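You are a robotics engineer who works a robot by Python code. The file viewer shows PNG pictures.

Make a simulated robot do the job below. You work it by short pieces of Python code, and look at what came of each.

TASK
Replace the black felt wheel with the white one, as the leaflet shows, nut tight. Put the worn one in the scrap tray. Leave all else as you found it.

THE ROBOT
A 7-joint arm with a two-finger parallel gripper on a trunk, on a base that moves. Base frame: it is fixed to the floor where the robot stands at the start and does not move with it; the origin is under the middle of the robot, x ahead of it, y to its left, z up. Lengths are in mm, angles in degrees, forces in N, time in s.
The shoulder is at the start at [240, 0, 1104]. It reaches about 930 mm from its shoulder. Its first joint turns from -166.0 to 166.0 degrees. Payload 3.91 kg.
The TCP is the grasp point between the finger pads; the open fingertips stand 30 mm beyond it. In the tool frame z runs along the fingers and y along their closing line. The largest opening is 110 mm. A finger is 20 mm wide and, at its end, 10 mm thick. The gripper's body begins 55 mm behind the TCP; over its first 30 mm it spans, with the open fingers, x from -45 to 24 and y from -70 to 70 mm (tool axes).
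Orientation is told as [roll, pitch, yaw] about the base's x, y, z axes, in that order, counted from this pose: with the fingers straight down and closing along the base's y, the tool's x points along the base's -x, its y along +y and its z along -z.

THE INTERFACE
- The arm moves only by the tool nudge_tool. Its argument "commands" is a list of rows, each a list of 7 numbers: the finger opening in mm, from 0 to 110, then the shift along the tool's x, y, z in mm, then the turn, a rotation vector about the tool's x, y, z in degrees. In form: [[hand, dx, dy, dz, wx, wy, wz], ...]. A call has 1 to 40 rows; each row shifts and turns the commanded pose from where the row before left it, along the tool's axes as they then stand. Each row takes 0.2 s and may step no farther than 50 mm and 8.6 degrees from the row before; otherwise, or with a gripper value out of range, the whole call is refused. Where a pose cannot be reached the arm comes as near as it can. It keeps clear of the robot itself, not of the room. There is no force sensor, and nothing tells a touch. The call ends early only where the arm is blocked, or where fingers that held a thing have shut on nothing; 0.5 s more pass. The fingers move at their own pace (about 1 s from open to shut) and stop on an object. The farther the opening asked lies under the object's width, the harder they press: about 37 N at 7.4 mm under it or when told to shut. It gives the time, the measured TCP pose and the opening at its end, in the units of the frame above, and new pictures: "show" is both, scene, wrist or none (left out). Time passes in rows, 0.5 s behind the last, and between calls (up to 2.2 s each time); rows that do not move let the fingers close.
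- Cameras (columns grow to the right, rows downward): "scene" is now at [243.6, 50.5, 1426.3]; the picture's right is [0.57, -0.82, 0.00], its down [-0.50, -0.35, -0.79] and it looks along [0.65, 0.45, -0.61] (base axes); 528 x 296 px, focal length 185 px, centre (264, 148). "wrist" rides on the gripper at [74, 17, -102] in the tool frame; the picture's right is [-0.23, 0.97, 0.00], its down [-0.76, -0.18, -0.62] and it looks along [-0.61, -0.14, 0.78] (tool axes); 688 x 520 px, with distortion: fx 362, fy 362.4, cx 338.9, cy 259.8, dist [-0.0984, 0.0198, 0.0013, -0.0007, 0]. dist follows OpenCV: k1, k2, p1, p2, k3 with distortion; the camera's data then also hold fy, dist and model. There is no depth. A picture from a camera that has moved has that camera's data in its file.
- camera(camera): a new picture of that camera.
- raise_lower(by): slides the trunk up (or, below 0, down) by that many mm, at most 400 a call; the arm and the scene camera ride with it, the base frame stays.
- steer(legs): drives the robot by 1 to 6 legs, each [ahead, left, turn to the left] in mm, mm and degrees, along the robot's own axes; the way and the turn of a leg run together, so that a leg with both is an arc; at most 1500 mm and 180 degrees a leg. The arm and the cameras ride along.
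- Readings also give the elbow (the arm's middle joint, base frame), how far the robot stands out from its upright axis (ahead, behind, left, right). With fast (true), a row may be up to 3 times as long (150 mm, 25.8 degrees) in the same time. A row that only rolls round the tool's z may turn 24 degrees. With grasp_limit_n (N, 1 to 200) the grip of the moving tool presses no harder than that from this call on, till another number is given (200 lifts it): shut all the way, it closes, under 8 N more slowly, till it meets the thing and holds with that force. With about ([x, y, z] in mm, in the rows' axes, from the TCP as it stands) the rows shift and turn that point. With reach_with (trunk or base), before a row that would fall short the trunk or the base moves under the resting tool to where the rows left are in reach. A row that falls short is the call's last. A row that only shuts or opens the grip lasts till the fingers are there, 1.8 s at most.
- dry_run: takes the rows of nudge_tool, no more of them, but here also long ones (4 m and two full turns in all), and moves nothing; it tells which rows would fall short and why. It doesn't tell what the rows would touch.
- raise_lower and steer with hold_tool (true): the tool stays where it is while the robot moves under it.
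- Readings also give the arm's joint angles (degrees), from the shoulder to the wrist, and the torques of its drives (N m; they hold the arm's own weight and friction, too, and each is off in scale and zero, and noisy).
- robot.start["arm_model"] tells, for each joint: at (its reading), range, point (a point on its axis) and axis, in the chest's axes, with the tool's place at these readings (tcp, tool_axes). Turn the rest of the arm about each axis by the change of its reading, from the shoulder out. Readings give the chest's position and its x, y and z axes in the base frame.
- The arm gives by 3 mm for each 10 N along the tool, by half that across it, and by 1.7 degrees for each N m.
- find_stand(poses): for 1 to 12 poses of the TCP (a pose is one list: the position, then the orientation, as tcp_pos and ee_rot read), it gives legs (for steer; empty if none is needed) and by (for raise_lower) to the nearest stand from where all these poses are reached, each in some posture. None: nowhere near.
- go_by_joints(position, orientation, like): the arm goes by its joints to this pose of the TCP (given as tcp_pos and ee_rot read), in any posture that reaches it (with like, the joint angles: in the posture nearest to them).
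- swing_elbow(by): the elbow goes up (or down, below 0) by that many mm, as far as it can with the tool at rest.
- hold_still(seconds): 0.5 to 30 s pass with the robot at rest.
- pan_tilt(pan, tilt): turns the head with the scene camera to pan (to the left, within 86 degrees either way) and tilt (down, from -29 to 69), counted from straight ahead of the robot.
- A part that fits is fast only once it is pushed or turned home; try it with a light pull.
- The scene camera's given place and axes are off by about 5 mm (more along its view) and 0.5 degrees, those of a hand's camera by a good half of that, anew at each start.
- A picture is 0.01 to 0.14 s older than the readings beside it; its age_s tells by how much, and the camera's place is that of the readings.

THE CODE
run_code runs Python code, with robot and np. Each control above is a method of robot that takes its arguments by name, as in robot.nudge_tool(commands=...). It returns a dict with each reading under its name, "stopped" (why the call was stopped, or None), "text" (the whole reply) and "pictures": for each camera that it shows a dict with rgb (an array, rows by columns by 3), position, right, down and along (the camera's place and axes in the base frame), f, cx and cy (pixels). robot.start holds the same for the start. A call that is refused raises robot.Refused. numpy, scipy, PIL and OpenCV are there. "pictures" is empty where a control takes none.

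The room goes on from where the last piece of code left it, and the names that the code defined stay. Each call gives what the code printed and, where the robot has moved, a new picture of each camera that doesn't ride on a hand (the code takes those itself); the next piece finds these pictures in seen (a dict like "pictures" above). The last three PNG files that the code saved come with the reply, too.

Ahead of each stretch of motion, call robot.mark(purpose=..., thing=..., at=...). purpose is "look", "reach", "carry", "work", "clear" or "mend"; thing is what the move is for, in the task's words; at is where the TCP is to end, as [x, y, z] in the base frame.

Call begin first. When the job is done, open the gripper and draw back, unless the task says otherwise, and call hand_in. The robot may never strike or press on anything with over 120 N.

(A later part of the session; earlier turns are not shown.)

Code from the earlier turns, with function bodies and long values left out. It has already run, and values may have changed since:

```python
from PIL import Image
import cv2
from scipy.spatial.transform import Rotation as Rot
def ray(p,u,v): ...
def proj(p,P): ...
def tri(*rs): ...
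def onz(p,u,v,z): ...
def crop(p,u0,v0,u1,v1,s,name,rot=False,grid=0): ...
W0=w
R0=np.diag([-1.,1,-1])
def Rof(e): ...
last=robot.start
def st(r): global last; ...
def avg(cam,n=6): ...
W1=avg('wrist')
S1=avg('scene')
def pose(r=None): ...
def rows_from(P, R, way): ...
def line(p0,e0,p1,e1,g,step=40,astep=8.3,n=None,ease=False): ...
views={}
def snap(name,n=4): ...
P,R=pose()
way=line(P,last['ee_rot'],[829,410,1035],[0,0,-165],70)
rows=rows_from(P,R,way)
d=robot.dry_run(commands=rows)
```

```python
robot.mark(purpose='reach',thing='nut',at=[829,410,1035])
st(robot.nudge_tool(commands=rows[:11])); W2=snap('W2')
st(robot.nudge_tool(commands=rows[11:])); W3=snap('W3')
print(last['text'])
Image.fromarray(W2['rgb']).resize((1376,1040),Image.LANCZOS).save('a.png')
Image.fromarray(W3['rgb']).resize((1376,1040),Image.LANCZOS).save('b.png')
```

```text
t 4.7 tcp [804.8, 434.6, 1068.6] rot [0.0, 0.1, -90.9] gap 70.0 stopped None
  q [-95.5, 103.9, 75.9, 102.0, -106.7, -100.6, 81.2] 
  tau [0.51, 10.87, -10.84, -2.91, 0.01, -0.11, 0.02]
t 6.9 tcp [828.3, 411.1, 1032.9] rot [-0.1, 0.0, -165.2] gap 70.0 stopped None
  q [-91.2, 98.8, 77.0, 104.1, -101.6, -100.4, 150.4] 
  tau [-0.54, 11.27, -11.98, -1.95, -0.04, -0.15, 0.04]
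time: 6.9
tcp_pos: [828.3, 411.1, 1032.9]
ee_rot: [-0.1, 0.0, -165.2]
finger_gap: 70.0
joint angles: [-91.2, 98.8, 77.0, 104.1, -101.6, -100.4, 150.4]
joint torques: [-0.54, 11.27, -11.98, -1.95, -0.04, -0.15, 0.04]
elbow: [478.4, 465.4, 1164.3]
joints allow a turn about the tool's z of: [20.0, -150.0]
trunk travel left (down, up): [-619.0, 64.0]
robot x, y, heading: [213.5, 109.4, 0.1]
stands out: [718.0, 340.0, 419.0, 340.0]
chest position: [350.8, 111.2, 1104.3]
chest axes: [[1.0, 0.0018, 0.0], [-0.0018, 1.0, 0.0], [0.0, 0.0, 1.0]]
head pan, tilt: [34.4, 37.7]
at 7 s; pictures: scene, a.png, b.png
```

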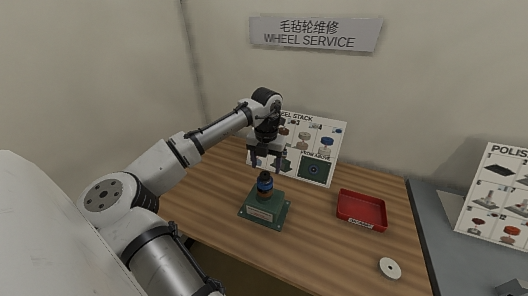

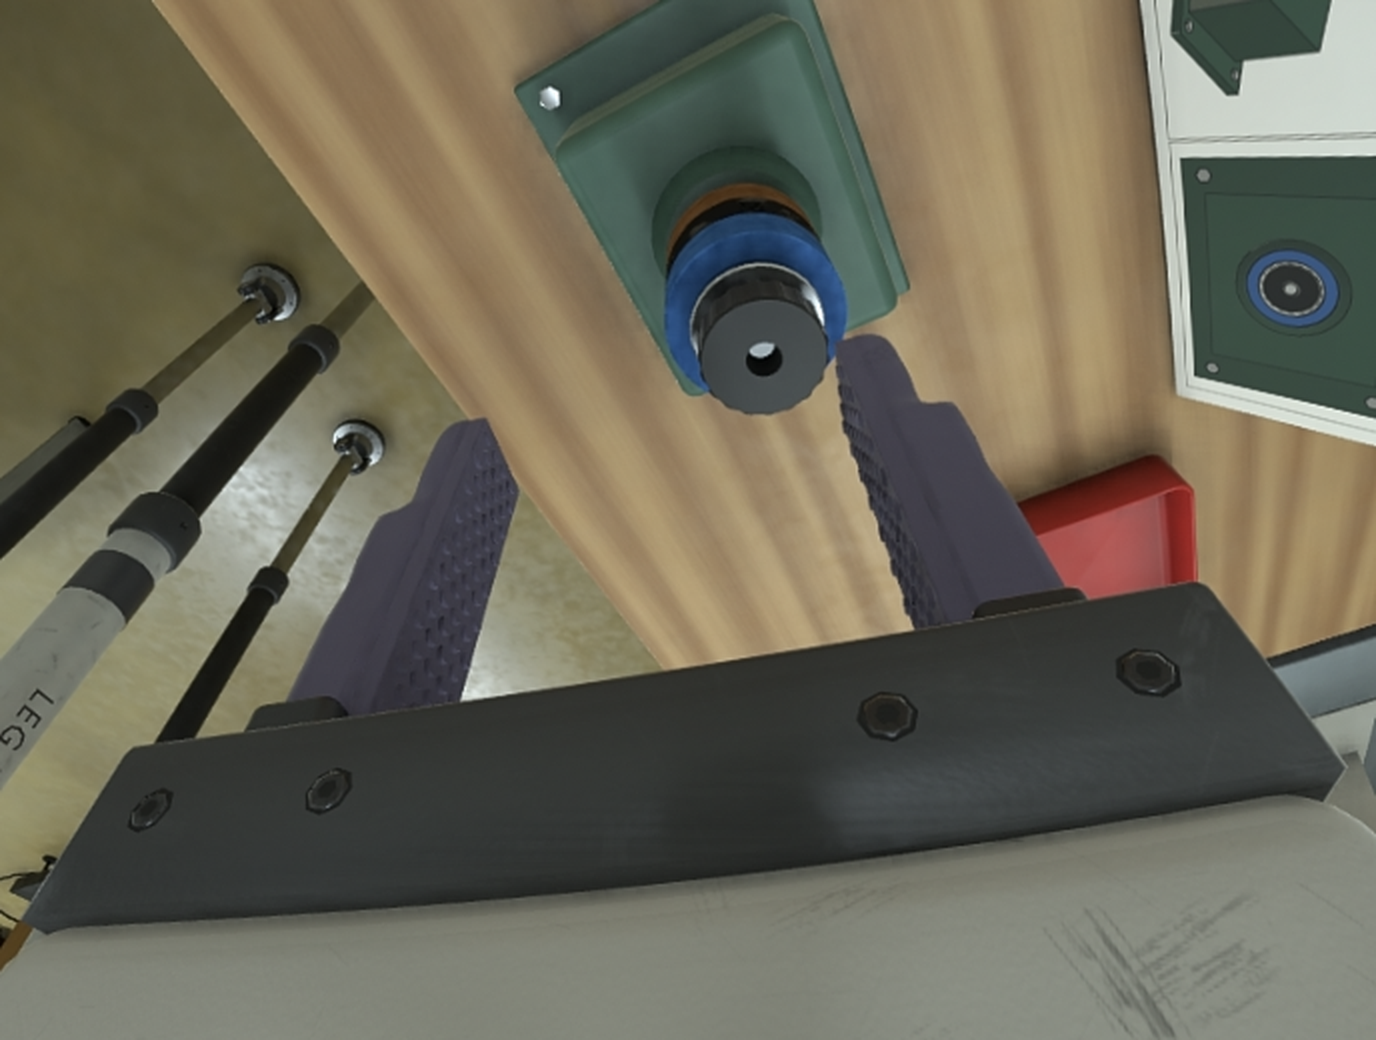

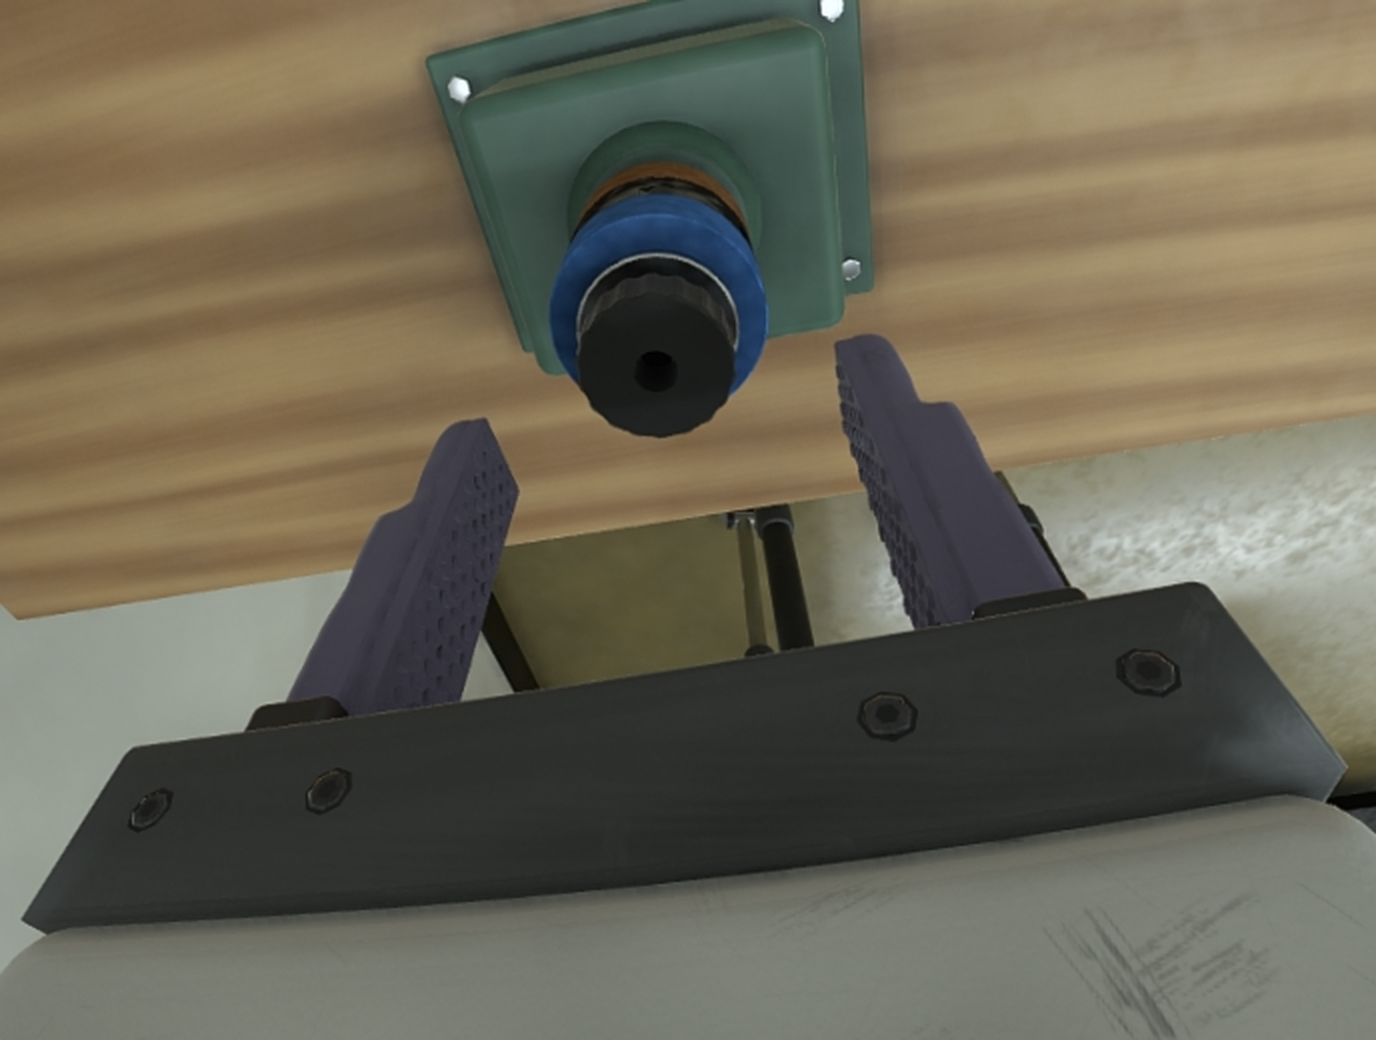

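```python
for k,w in views.items():
    R=Rof(w['rot']); print(k,np.round(R.T@(w['position']-w['tcp']),2).tolist(),np.round(R.T@w['right'],4).tolist(),np.round(R.T@w['along'],4).tolist())
def bright(p,g=0.6):
    q=dict(p); q['rgb']=(255*(p['rgb']/255.)**g).astype(np.uint8); return q
crop(bright(W2),255,0,465,215,6,'a.png',grid=10)
crop(bright(W3),210,0,440,225,6,'b.png',grid=10)
```

```text
W0 [73.89, 17.43, -101.93] [-0.2271, 0.9739, -0.0007] [-0.6062, -0.1409, 0.7828]
W1 [73.26, 17.76, -101.13] [-0.2277, 0.9737, 0.0001] [-0.6053, -0.1417, 0.7833]
W2 [74.26, 17.54, -102.97] [-0.2254, 0.9743, -0.0001] [-0.6075, -0.1404, 0.7817]
W3 [73.37, 18.07, -102.13] [-0.2284, 0.9736, 0.0036] [-0.6063, -0.1451, 0.782]
at 7 s; pictures: a.png, b.png
```

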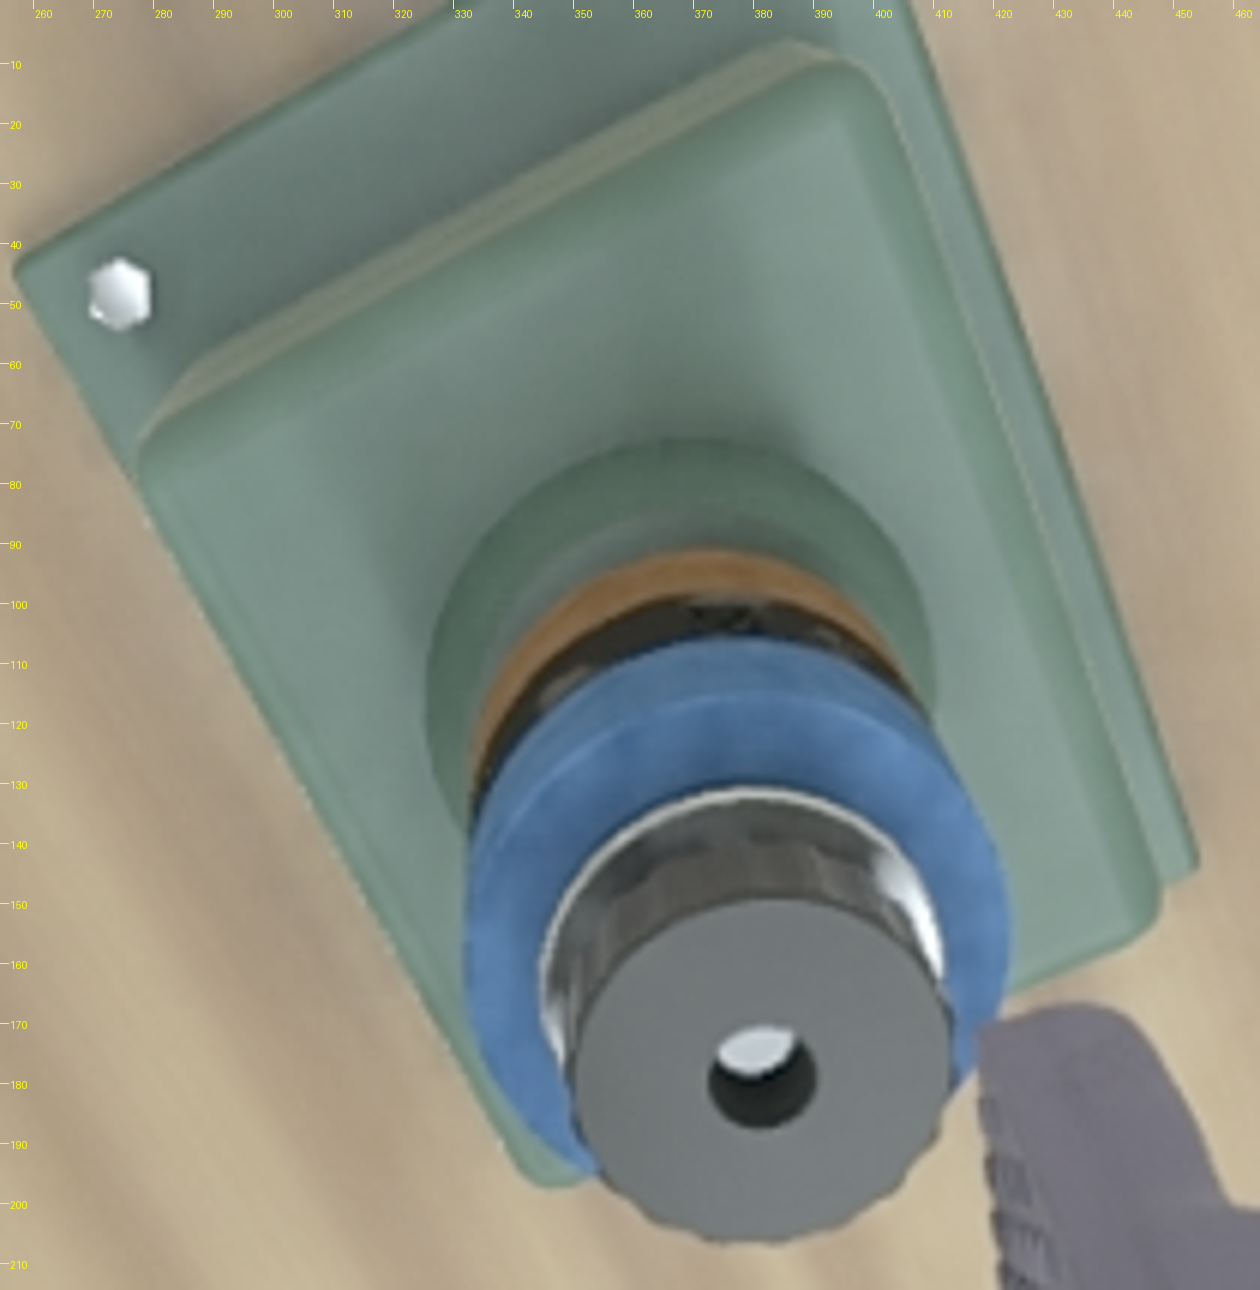

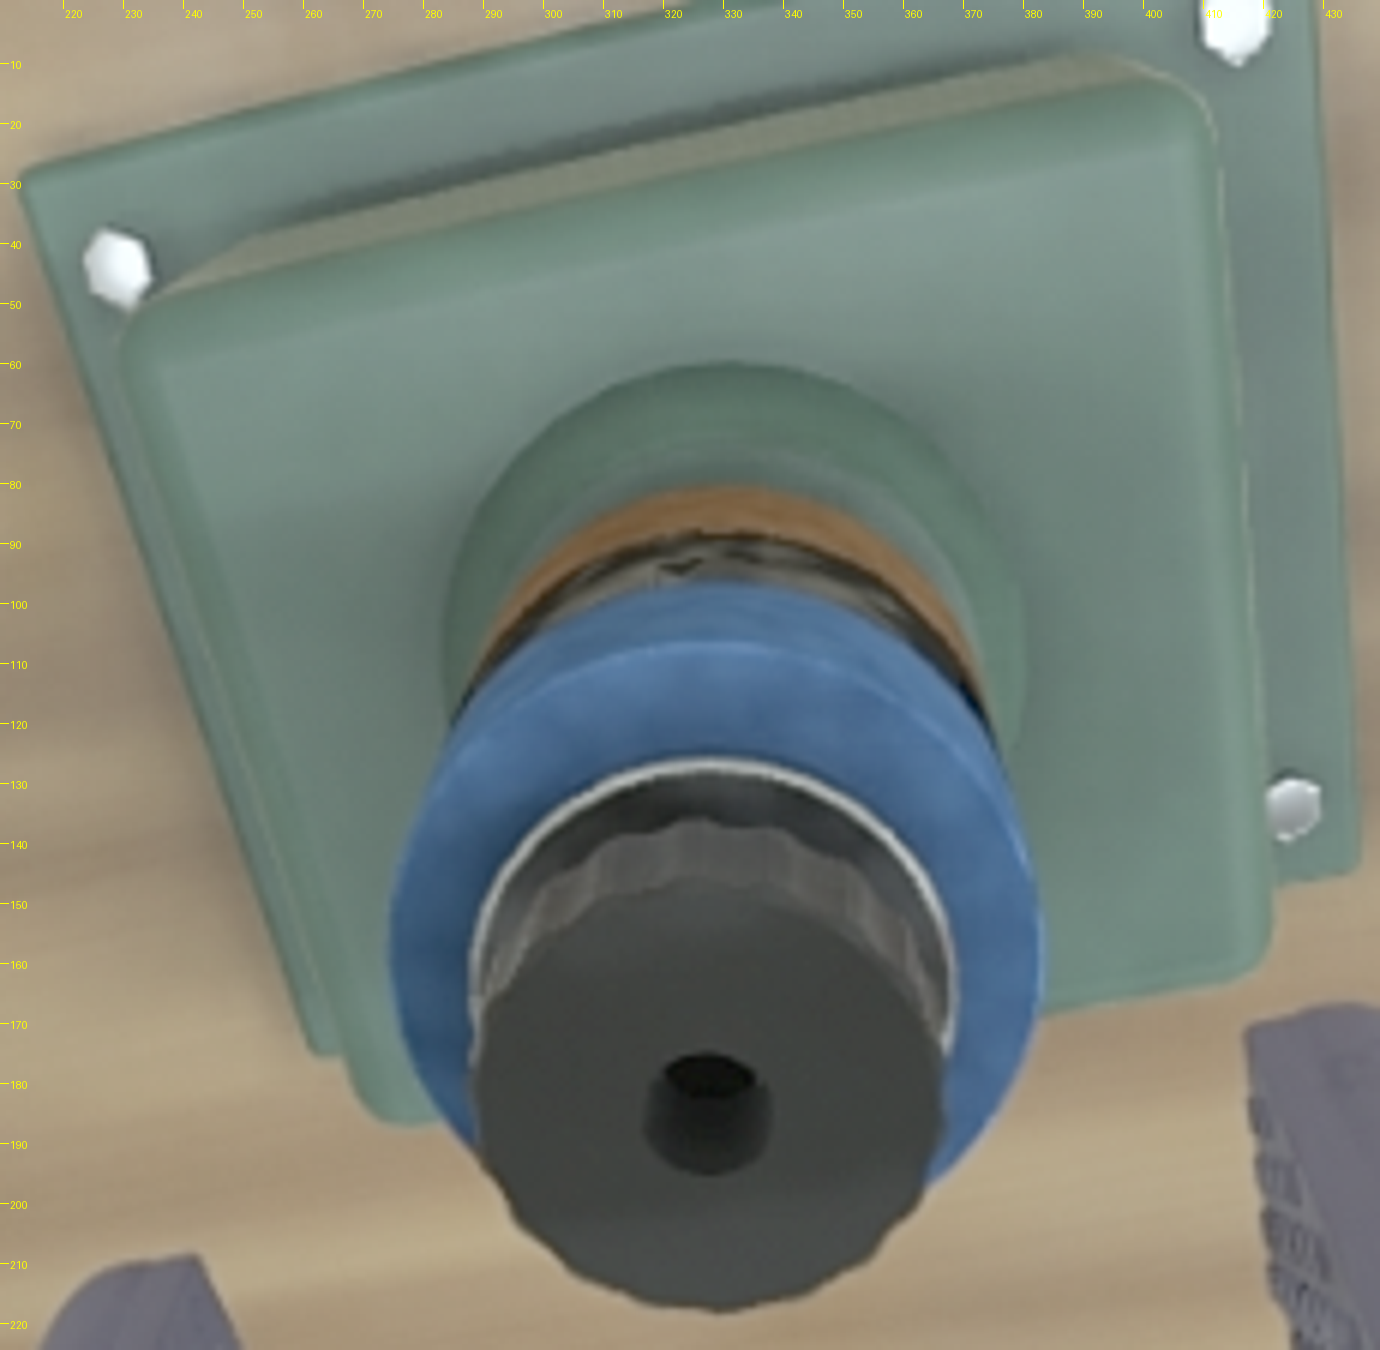

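```python
a=crop(bright(W3),215,195,275,265,10,'t.png',grid=10);b=crop(bright(W3),400,155,460,225,10,'t.png',grid=10)
c=crop(bright(W1),170,205,230,275,10,'t.png',grid=10);d=crop(bright(W1),450,145,510,215,10,'t.png',grid=10)
im=Image.new('RGB',(1200,1400));im.paste(a,(0,0));im.paste(b,(600,0));im.paste(c,(0,700));im.paste(d,(600,700));im.save('t.png')
```

```text
at 7 s; pictures: t.png
```

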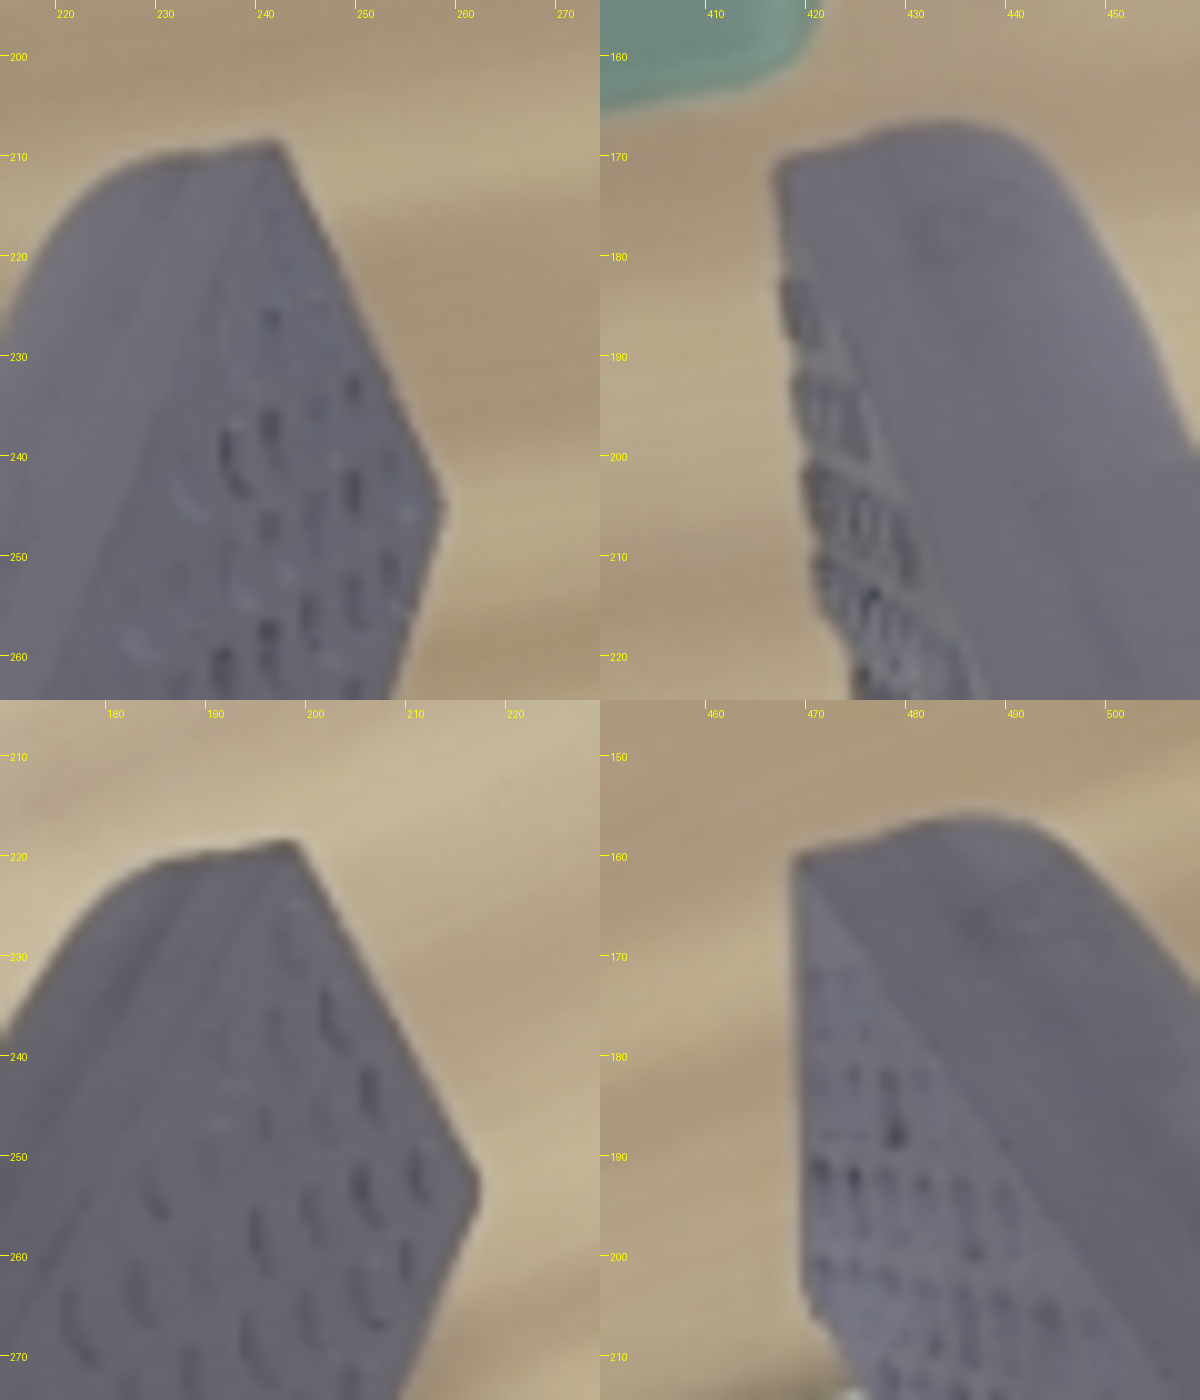

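```python
from scipy.optimize import least_squares
np.set_printoptions(precision=2,suppress=True)
def Rc(w):
    M=np.stack([w['right'],w['down'],w['along']],1); U,_,V=np.linalg.svd(M); return U@V
# nominal mount
Mn=Rot.from_matrix([Rof(w['rot']).T@Rc(w) for w in views.values()]).mean().as_matrix()
tn=np.array([73.8,17.4,-102.0])
print(Mn)
K=np.array([[362,0,338.9],[0,362.4,259.8],[0,0,1]]);D=np.array([-0.0984,0.0198,0.0013,-0.0007,0])
def pj(Rcam,c,X):
    return cv2.projectPoints((np.atleast_2d(X)-c)@Rcam,np.zeros(3),np.zeros(3),K,D)[0][:,0]
obs={'W0':{'FR':(352.6,242.5),'FL':(459,201.3),'BL':(476.8,259.8)},
'W1':{'FR':(219,115.6),'FL':(342,49.8),'BL':(381.7,141.3),'nut':(281.7,209.3)},
'W2':{'FL':(274.5,48.5),'nut':(381.6,179.2)},
'W3':{'BL':(229,44.3),'BR':(415.6,3.2),'FR':(425,134.2),'nut':(327.6,185.2)}}
names=['FR','FL','BL','BR','nut']
X0=np.array([[792,322,795],[758,474,794],[865,498,794],[899,346,794],[829,410,980]],float)
fing=[((1,-35),(242.8,208.2)),((-1,-35),(259.5,245)),((1,35),(416.7,170.5)),((1,-54.95),(199.3,218.2)),((-1,-54.95),(218,253)),((1,54.95),(468.5,159.8)),((-1,54.95),(469.5,204))]
vs=list(obs)
def res(x):
    M=Mn@Rot.from_rotvec(x[:3],degrees=True).as_matrix(); t=tn+x[3:6]; a,zt=x[6:8]
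    X=x[8:23].reshape(5,3); out=[x[:3]/0.35,x[3:6]/3,[(a-10)/1,(zt-30)/0.7]]
    for (sx,y),uv in fing: out.append((pj(M,t,np.array([sx*a,y,zt]))[0]-uv)/0.5)
    for i,v in enumerate(vs):
        w=views[v]; e=x[23+6*i:29+6*i]
        Rt=Rc(w)@Mn.T; Pt=w['position']-Rt@tn
        Rt=Rot.from_rotvec(e[:3],degrees=True).as_matrix()@Rt; Pt=Pt+e[3:]
        out+= [e[:3]/sa,e[3:]/sp]
        for n,uv in obs[v].items(): out.append((pj(Rt@M,Pt+Rt@t,X[names.index(n)])[0]-uv)/0.3)
    return np.concatenate(out)
for sa,sp in ((0.1,0.5),(0.005,0.03)):
    s=least_squares(res,np.r_[np.zeros(6),10,30,X0.ravel(),np.zeros(6*len(vs))])
    print('cost',s.cost,s.x[:8]); print(s.x[8:23].reshape(5,3), s.x[8:20].reshape(4,3).mean(0)); print(s.x[23:].reshape(-1,6))
    print(np.sqrt(np.diag(np.linalg.inv(s.jac.T@s.jac)))[:23])
for v in vs:
    w=views[v];Rt=Rc(w)@Mn.T; print(v,w['position']-Rt@tn,w['tcp'],Rot.from_matrix(Rt@R0).as_euler('xyz',degrees=True),w['rot'])
```

```text
[[-0.23 -0.76 -0.61]
 [ 0.97 -0.18 -0.14]
 [ 0.   -0.62  0.78]]
cost 8.624479527449681 [ 0.36  0.08  0.24 -1.63  1.86  4.18  9.54 29.77]
[[  790.21   325.77   791.7 ]
 [  757.16   477.52   791.31]
 [  863.55   501.27   792.4 ]
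 [  742.4  -1128.33 -7450.41]
 [  827.15   413.7    978.56]] [  788.33    44.06 -1268.75]
[[-0.01 -0.08 -0.02  0.25 -0.09  0.16]
 [-0.02  0.07 -0.01 -0.27 -0.4   0.07]
 [ 0.05  0.01 -0.02 -0.38  0.32 -0.08]
 [-0.04 -0.02 -0.01  0.4   0.17 -0.15]]
code12:35: RuntimeWarning: invalid value encountered in sqrt
  print(np.sqrt(np.diag(np.linalg.inv(s.jac.T@s.jac)))[:23])
[0.14 0.09 0.08 0.34 0.28 0.73 0.09 0.68 0.49 0.57 1.99 0.51 0.54 1.97
 0.58 0.7  2.2   nan  nan  nan 0.34 0.37 0.92]
cost 21.629939241984896 [ 0.56  0.01  0.28 -1.97  1.84  3.79  9.54 29.79]
[[  789.73   325.41   789.1 ]
 [  757.01   477.9    788.04]
 [  863.76   502.05   789.56]
 [  767.25 -1118.23 -7451.67]
 [  827.13   413.78   978.86]] [  794.44    46.78 -1271.24]
[[ 0.   -0.   -0.    0.    0.    0.  ]
 [-0.    0.   -0.   -0.   -0.01  0.  ]
 [ 0.    0.   -0.   -0.01  0.   -0.  ]
 [-0.   -0.   -0.    0.01  0.   -0.01]]
[6.72e-02 3.69e-02 5.35e-02 2.39e-01 1.54e-01 7.07e-01 9.05e-02 6.82e-01
 2.32e-01 2.71e-01 1.14e+00 2.47e-01 2.43e-01 1.16e+00 2.40e-01 3.09e-01
 1.23e+00 1.01e+08 1.14e+09 6.41e+09 1.20e-01 1.18e-01 7.44e-01]
W0 [ 565.29  354.28 1113.39] [ 565.4  354.1 1113.5] [ 0.09 -0.09  0.1 ] [ 0.  -0.1  0.1]
W1 [ 777.51  466.2  1113.13] [ 777.1  465.8 1114.1] [ 0.05 -0.03  0.16] [ 0.  -0.1  0.2]
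W2 [ 805.14  434.9  1069.65] [ 804.8  434.6 1068.6] [  0.03   0.03 -90.8 ] [  0.    0.1 -90.9]
W3 [ 827.97  410.73 1033.09] [ 828.3  411.1 1032.9] [  -0.27   -0.01 -165.27] [  -0.1    0.  -165.2]
at 7 s; pictures: none, as the robot has not moved
```

```python
sa,sp=0.1,0.4
def res2(x):
    X=x[8:23].reshape(5,3)
    return np.r_[res(x),(X[0]+X[2]-X[1]-X[3])/0.1,(X[:4,2]-X[:4,2].mean())/0.1,(X[:4,:2].mean(0)-X[4,:2])/0.3]
s=least_squares(res2,np.r_[np.zeros(6),10,30,X0.ravel(),np.zeros(6*len(vs))])
print(s.cost,s.x[:8]);print(s.x[8:23].reshape(5,3)); print(s.x[23:].reshape(-1,6))
Mc=Mn@Rot.from_rotvec(s.x[:3],degrees=True).as_matrix(); tc=tn+s.x[3:6]; BOLT=s.x[8:20].reshape(4,3)
def toolpose(w,e=np.zeros(6)):
    Rt=Rc(w)@Mn.T; Pt=w['position']-Rt@tn
    return Pt+e[3:],Rot.from_rotvec(e[:3],degrees=True).as_matrix()@Rt
def camat(w,Pt,Rt):
    q=dict(w); M=Rt@Mc; q['position']=Pt+Rt@tc; q['right'],q['down'],q['along']=M.T; return q
def cal(w,e=np.zeros(6)): return camat(w,*toolpose(w,e))
def intool(w): return camat(w,np.zeros(3),np.eye(3))
C={v:cal(views[v],s.x[23+6*i:29+6*i]) for i,v in enumerate(vs)}
AX=s.x[20:22].copy()
def fitrz(pts,z0,r=None):
    f=lambda x:[np.linalg.norm(onz(C[v],u,w_,x[0])[:2]-AX)-(r or x[1]) for v,u,w_ in pts]
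    q=least_squares(f,[z0,30]); return q.x,np.round(q.fun,2)
print('bluetop',fitrz([('W3',274.2,158),('W3',383.6,160),('W3',328,106.3),('W3',364,197),('W3',288,190),('W2',331.8,160),('W2',423.2,155),('W2',378,114.3),('W2',352,195),('W1',249.5,188),('W1',305,218.5),('W1',285,158)],950))
print('flange',fitrz([('W3',287.7,161),('W3',369,163),('W3',328,125.7),('W2',344.3,163),('W2',379,130.5),('W1',283,171),('W1',311.5,196),('W1',258.5,193)],950))
print('nuttop',fitrz([('W3',288,182),('W3',367,186),('W3',329,218.3),('W2',382,149.3),('W2',413.3,177),('W2',381,206.7),('W1',283,229.8),('W1',280,188)],978))
print('hole',fitrz([('W3',316.8,185),('W3',338.3,185),('W3',327.6,174.8),('W3',327.6,195.2),('W2',372.5,179.5),('W2',390.7,179),('W2',381.5,187.7),('W2',381.5,170.5)],978))
for r in (30,30.5,31):
  print('bluebot',fitrz([('W3',329,96.2),('W2',376,105.5),('W1',287,149.2),('W0',439,306.5)],930,r))
  print('blackbot',fitrz([('W3',330,88.2),('W2',374,98.3),('W1',290,140.4),('W0',436,294)],930,r))
  print('brownbot',fitrz([('W3',330,80),('W2',373,90.8),('W1',292,132.2),('W0',433,282.3)],930,r))
print('knurlbot',fitrz([('W3',326,135.8),('W2',380,140),('W1',282,178.6)],960,18.8))
```

```text
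10.332386547075243 [ 0.39  0.07  0.23 -1.71  1.86  4.12  9.54 29.78]
[[790.25 325.69 791.38]
 [757.02 477.67 791.38]
 [863.78 501.45 791.4 ]
 [897.02 349.46 791.39]
 [827.13 413.68 978.49]]
[[-0.01 -0.09 -0.01  0.21 -0.04  0.14]
 [-0.01  0.06 -0.01 -0.22 -0.35  0.08]
 [ 0.06  0.04 -0.01 -0.35  0.25 -0.06]
 [-0.04 -0.04 -0.02  0.36  0.14 -0.16]]
bluetop (array([951.05,  28.63]), array([-0.01,  0.  , -0.32, -0.23, -0.44, -0.03,  0.35,  0.01,  0.4 ,
        0.27, -0.08,  0.09]))
flange (array([956.88,  20.8 ]), array([ 0.12, -0.18, -0.07,  0.04,  0.08, -0.07,  0.16, -0.09]))
nuttop (array([978.83,  17.91]), array([ 0.31,  0.34, -0.17, -0.09,  0.13, -0.17, -0.09, -0.27]))
hole (array([978.55,   5.17]), array([-0.22, -0.19,  0.04,  0.01, -0.06,  0.07,  0.17,  0.18]))
bluebot (array([933.16,  30.  ]), array([-1.22, -0.96, -1.25,  0.96]))
blackbot (array([913.46,  30.  ]), array([-1.5 , -1.33, -1.08,  1.05]))
brownbot (array([893.21,  30.  ]), array([-1.06, -0.96, -0.87,  0.77]))
bluebot (array([933.85,  30.  ]), array([-1.56, -1.28, -1.48,  1.2 ]))
blackbot (array([914.21,  30.  ]), array([-1.83, -1.65, -1.31,  1.29]))
brownbot (array([894.,  30.]), array([-1.41, -1.29, -1.1 ,  1.01]))
bluebot (array([934.53,  30.  ]), array([-1.89, -1.6 , -1.71,  1.43]))
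blackbot (array([914.95,  30.  ]), array([-2.17, -1.97, -1.54,  1.52]))
brownbot (array([894.8,  30. ]), array([-1.75, -1.61, -1.33,  1.24]))
knurlbot (array([966.18,  30.  ]), array([ 0.2 , -0.32,  0.1 ]))
at 7 s; pictures: none, as the robot has not moved
```

```python
print('bluebot',fitrz([('W3',329,96.2),('W2',376,105.5),('W1',287,149.2),('W0',439,306.5)],930))
print('blackbot',fitrz([('W3',330,88.2),('W2',374,98.3),('W1',290,140.4),('W0',436,294)],930))
print('brownbot',fitrz([('W3',330,80),('W2',373,90.8),('W1',292,132.2),('W0',433,282.3)],930))
print('knurlbot',fitrz([('W3',326,135.8),('W2',380,140),('W1',282,178.6)],960,18.1))
for r in (4,4.5,5): print('spindletop',fitrz([('W3',327.6,182.5),('W2',380,178.8),('W1',283,207.5)],970,r))
print('white',[onz(C['W1'],24,232.8,z) for z in (795,800,805)])
P,R=toolpose(W3)
way=line(P,[0,0,-165.2],[*AX,995],[0,0,-175],50,step=25)+line([*AX,995],[0,0,-175],[*AX,997],[0,0,145],0,astep=23)
rows=rows_from(P,R,way)
try: print(robot.dry_run(commands=rows)['text'])
except Exception as e: print(e)
```

```text
bluebot (array([930.52,  28.1 ]), array([ 0.05,  0.25, -0.37,  0.06]))
blackbot (array([910.18,  27.8 ]), array([-0.01,  0.08, -0.07,  0.01]))
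brownbot (array([890.64,  28.4 ]), array([ 0.03,  0.08, -0.13,  0.02]))
knurlbot (array([964.44,  30.  ]), array([ 0.31, -0.25, -0.03]))
spindletop (array([968.67,  30.  ]), array([-0.53,  0.44,  0.08]))
spindletop (array([967.72,  30.  ]), array([-0.56,  0.4 ,  0.14]))
spindletop (array([966.77,  30.  ]), array([-0.6 ,  0.35,  0.2 ]))
white [array([867.08, -26.77, 795.  ]), array([865.13, -20.62, 800.  ]), array([863.19, -14.47, 805.  ])]
every row is in reach
at 7 s; pictures: scene
```

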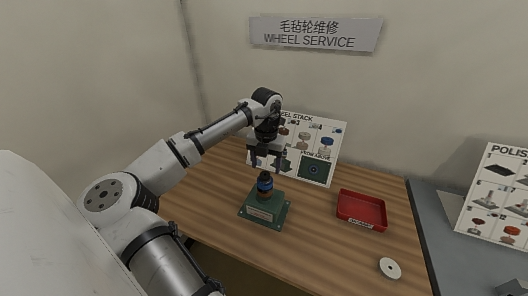

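```python
from scipy.ndimage import map_coordinates, gaussian_filter
from PIL import ImageDraw
def eul(R): return Rot.from_matrix(R@R0).as_euler('xyz',degrees=True)
def circ(c,r,n=90,a=None):
    a=np.linspace(0,2*np.pi,n,endpoint=False) if a is None else a
    return np.array(c,float)+r*np.stack([np.cos(a),np.sin(a),0*a],1)
def overlay(cam,circs,box,s,name,g=0.7):
    im=crop(bright(cam,g),*box,s,name,grid=20); d=ImageDraw.Draw(im)
    for c,r,col in circs:
        for u,v in proj(cam,circ(c,r,60)):
            x,y=(u-box[0]+.5)*s,(v-box[1]+.5)*s; d.ellipse([x-1,y-1,x+1,y+1],fill=col)
    im.save(name); return im
def cur(w):
    # tool pose from the camera reading and the tcp reading together
    P,R=toolpose(w); P2,R2=w['tcp'],Rof(w['rot'])
    return (P+P2)/2,Rot.from_matrix([R,R2]).mean().as_matrix()
P,R=toolpose(W3,s.x[41:47]); print(P,eul(R))
robot.mark(purpose='reach',thing='nut',at=[827.1,413.7,992])
way=line(P,eul(R),[*AX,992],[0,0,-175],50,n=4,ease=True)
st(robot.nudge_tool(commands=rows_from(P,R,way))); W4=snap('W4')
P,R=toolpose(W4); print(P,eul(R))
c=camat(W4,*cur(W4))
overlay(c,[([*AX,978.6],18,'red'),([*AX,978.6],5.17,'red'),([*AX,951],28.6,'yellow')],(230,70,470,330),5,'a.png')
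```

```text
[ 828.33  410.86 1032.94] [  -0.22    0.02 -165.29]
t 8.1 tcp [826.6, 414.2, 991.9] rot [0.2, -0.1, -174.6] gap 49.8 stopped None
  q [-92.0, 95.2, 80.2, 105.6, -98.1, -98.0, 160.1] 
  tau [-0.31, 11.27, -11.58, -1.86, 0.0, -0.14, 0.06]
[827.8  413.94 991.91] [   0.32   -0.08 -174.64]
at 8 s; pictures: scene, a.png
```

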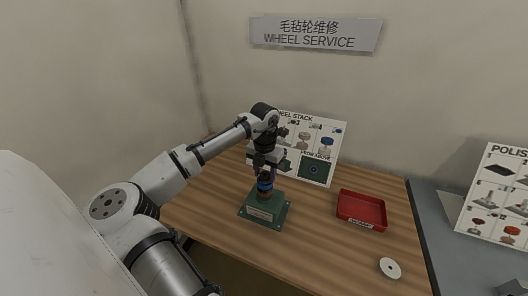

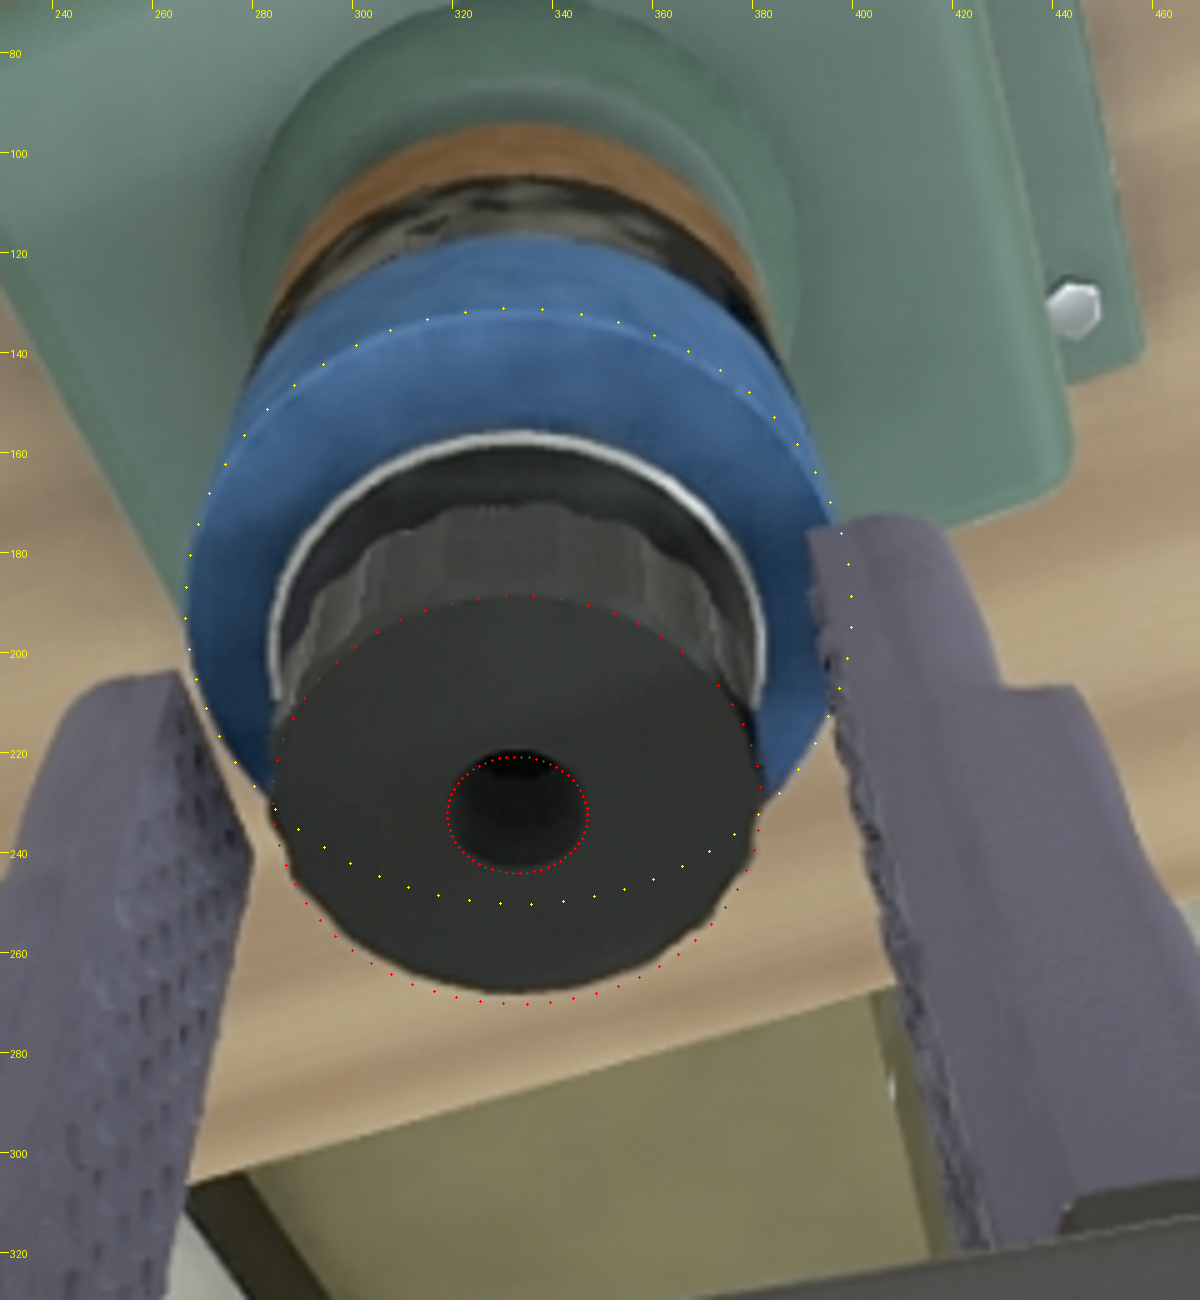

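```python
robot.mark(purpose='work',thing='nut (unscrew)',at=[827.1,413.7,992])
st(robot.nudge_tool(commands=[[0,0,0,0,0,0,0]])); W5=snap('W5')
st(robot.nudge_tool(commands=[[0,0,0,0,0,0,-a] for a in (5,10,15,20)])); W6=snap('W6')
def pair(ws,box,s,name,g=0.6):
    ims=[crop(bright(w,g),*box,s,name,grid=20) for w in ws]
    im=Image.new('RGB',(sum(i.width for i in ims),ims[0].height)); x=0
    for i in ims: im.paste(i,(x,0)); x+=i.width
    im.save(name)
pair([W5,W6],(250,80,420,290),5,'a.png')
```

```text
t 9.1 tcp [826.8, 413.9, 991.8] rot [0.2, -0.1, -174.6] gap 36.6 stopped None
  q [-91.9, 95.2, 80.2, 105.7, -98.0, -98.0, 160.0] 
  tau [-0.16, 11.55, -11.73, -1.54, -0.01, -0.17, 0.04]
t 10.4 tcp [826.7, 413.8, 992.0] rot [0.3, -0.1, -124.7] gap 36.6 stopped None
  q [-92.5, 97.4, 81.8, 105.9, -99.6, -95.5, 110.3] 
  tau [-0.25, 11.43, -11.67, -2.24, -0.05, -0.23, 0.03]
at 10 s; pictures: scene, a.png
```

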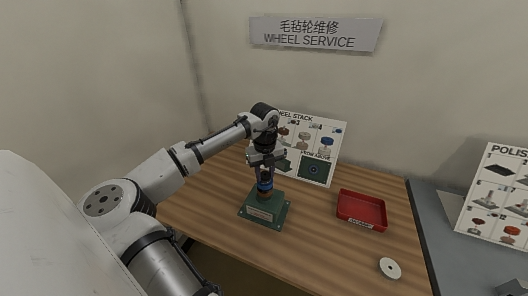

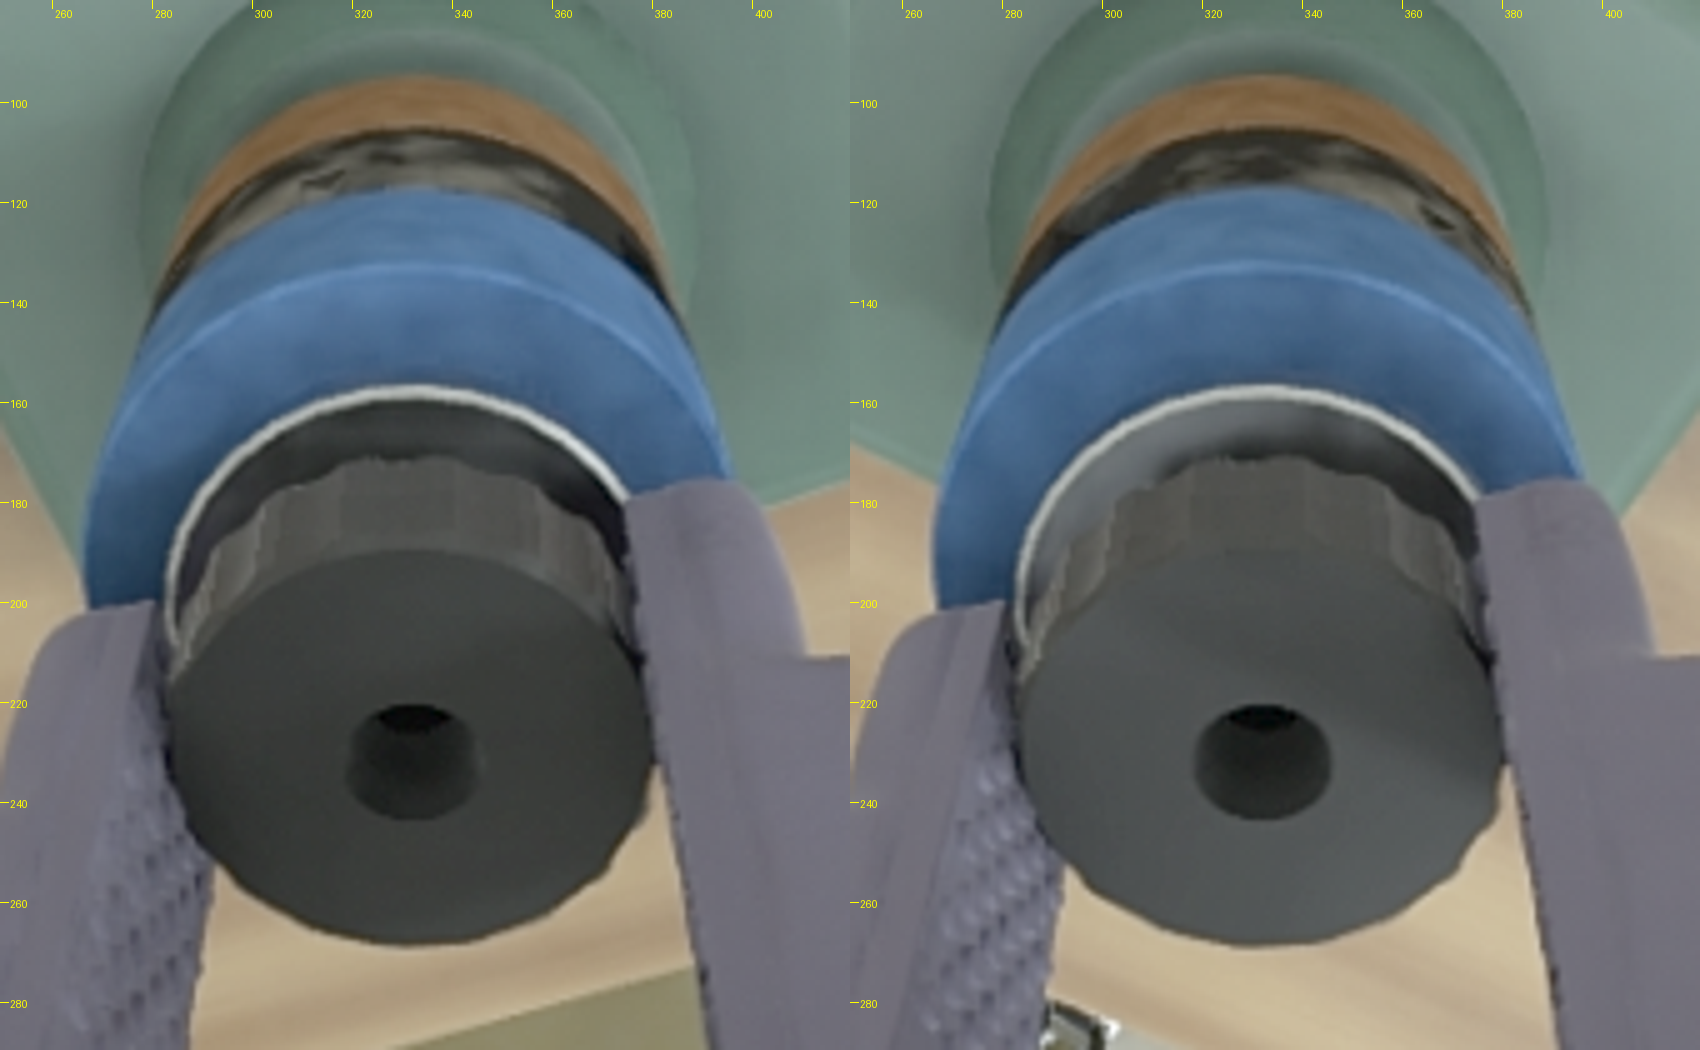

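```python
def roll(total,g,dz=0,step=23.5):
    # total: degrees about the tool's z (positive = clockwise from above); dz along the tool (down)
    n=int(np.ceil(abs(total)/step)); return [[g,0,0,dz/n,0,0,total/n] for _ in range(n)]
try:
    st(robot.nudge_tool(commands=roll(-270,0,-1.8)))
except robot.Refused as e:
    print('refused',e)
    st(robot.nudge_tool(commands=[[0,0,0,-1.5,0,0,-8]]+roll(-262,0)))
W7=snap('W7'); print(last['text'])
for w in (W5,W6,W7): print(toolpose(w)[0],w['tcp'])
pair([W5,W7],(250,80,420,290),5,'a.png')
```

```text
t 13.1 tcp [827.6, 412.5, 994.6] rot [0.2, 0.0, 145.2] gap 36.6 stopped None
  q [-93.0, 110.6, 91.6, 105.7, -109.6, -83.1, -156.4] 
  tau [0.74, 10.82, -11.68, -2.29, -0.62, 0.22, 0.02]
time: 13.1
tcp_pos: [827.6, 412.5, 994.6]
ee_rot: [0.2, 0.0, 145.2]
finger_gap: 36.6
joint angles: [-93.0, 110.6, 91.6, 105.7, -109.6, -83.1, -156.4]
joint torques: [0.74, 10.82, -11.68, -2.29, -0.62, 0.22, 0.02]
elbow: [469.6, 450.8, 1231.0]
joints allow a turn about the tool's z of: [330.0, -10.0]
trunk travel left (down, up): [-619.0, 64.0]
robot x, y, heading: [213.5, 109.4, 0.1]
stands out: [690.0, 340.0, 406.0, 340.0]
chest position: [350.6, 111.3, 1104.7]
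chest axes: [[1.0, 0.0019, 0.0002], [-0.0019, 1.0, -0.0002], [-0.0002, 0.0002, 1.0]]
head pan, tilt: [34.4, 37.7]
[828.01 413.59 991.8 ] [826.8 413.9 991.8]
[826.57 412.9  991.85] [826.7 413.8 992. ]
[826.49 413.07 993.58] [827.6 412.5 994.6]
at 13 s; pictures: scene, a.png
```

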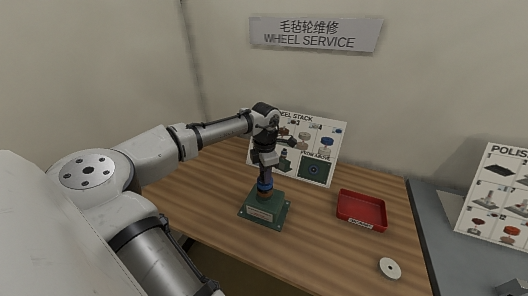

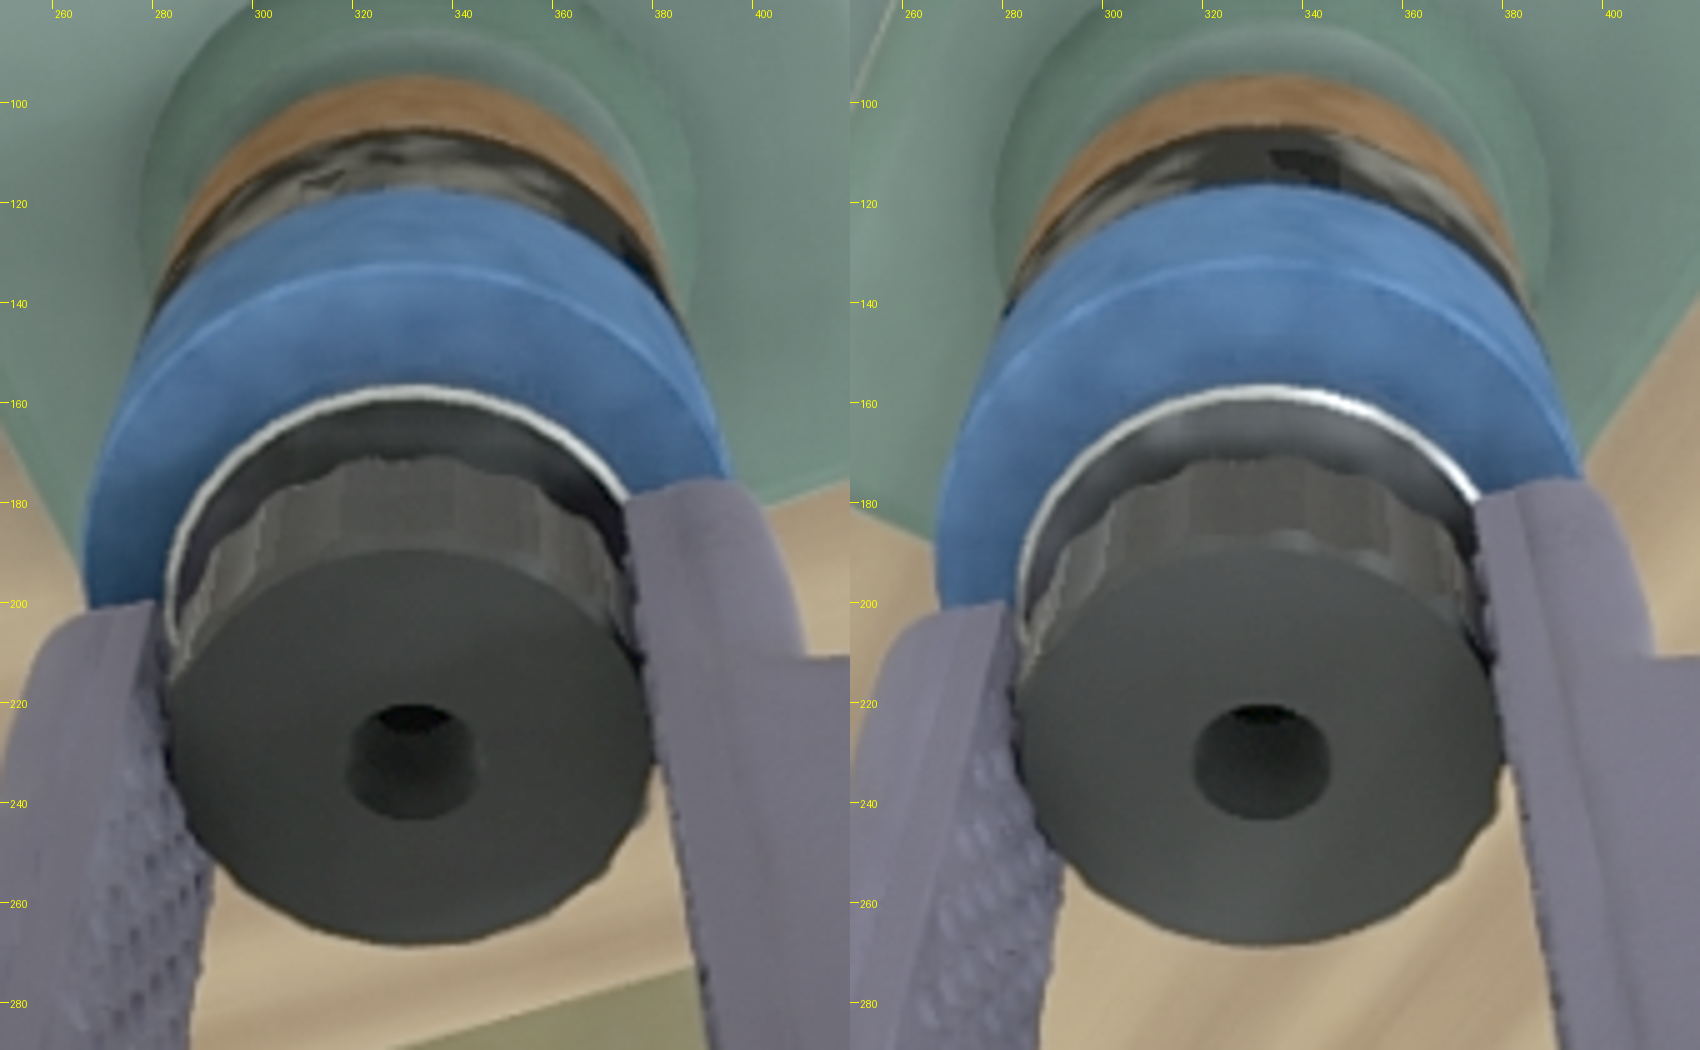

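```python
st(robot.nudge_tool(commands=[[0,0,0,-3,0,0,0]])); W8=snap('W8')
print(toolpose(W8)[0],W8['tcp'])
for w in (W5,W6,W7,W8): print(np.round(w['rgb'][217:232,330:335].mean((1,2)),0))
T=intool(W8)
for dz in (0,1,2,3,4,5): print(dz,proj(T,[-4.5,0,992-967.7+dz]))
pair([W7,W8],(250,80,420,290),5,'a.png')
```

```text
t 13.5 tcp [827.6, 412.5, 994.6] rot [0.3, 0.0, 145.2] gap 36.6 stopped None
  q [-93.1, 110.6, 91.6, 105.8, -109.7, -83.2, -156.4] 
  tau [1.23, 12.24, -15.76, -3.28, -0.51, 0.16, 0.04]
[826.53 413.07 993.61] [827.6 412.5 994.6]
[22. 22. 23. 21.  1.  1.  1.  1.  1.  3.  6.  7.  6.  6.  6.]
[37. 37. 39. 37.  4.  1.  2.  1.  1.  5.  7.  8.  7.  7.  7.]
[32. 32. 33. 32.  3.  1.  1.  3.  7.  7.  7.  8.  8.  8.  8.]
[31. 31. 32. 31.  3.  1.  1.  3.  7.  7.  7.  7.  7.  7.  8.]
0 [[335.14 226.58]]
1 [[335.16 225.22]]
2 [[335.17 223.89]]
3 [[335.18 222.56]]
4 [[335.2  221.26]]
5 [[335.21 219.96]]
at 14 s; pictures: scene, a.png
```

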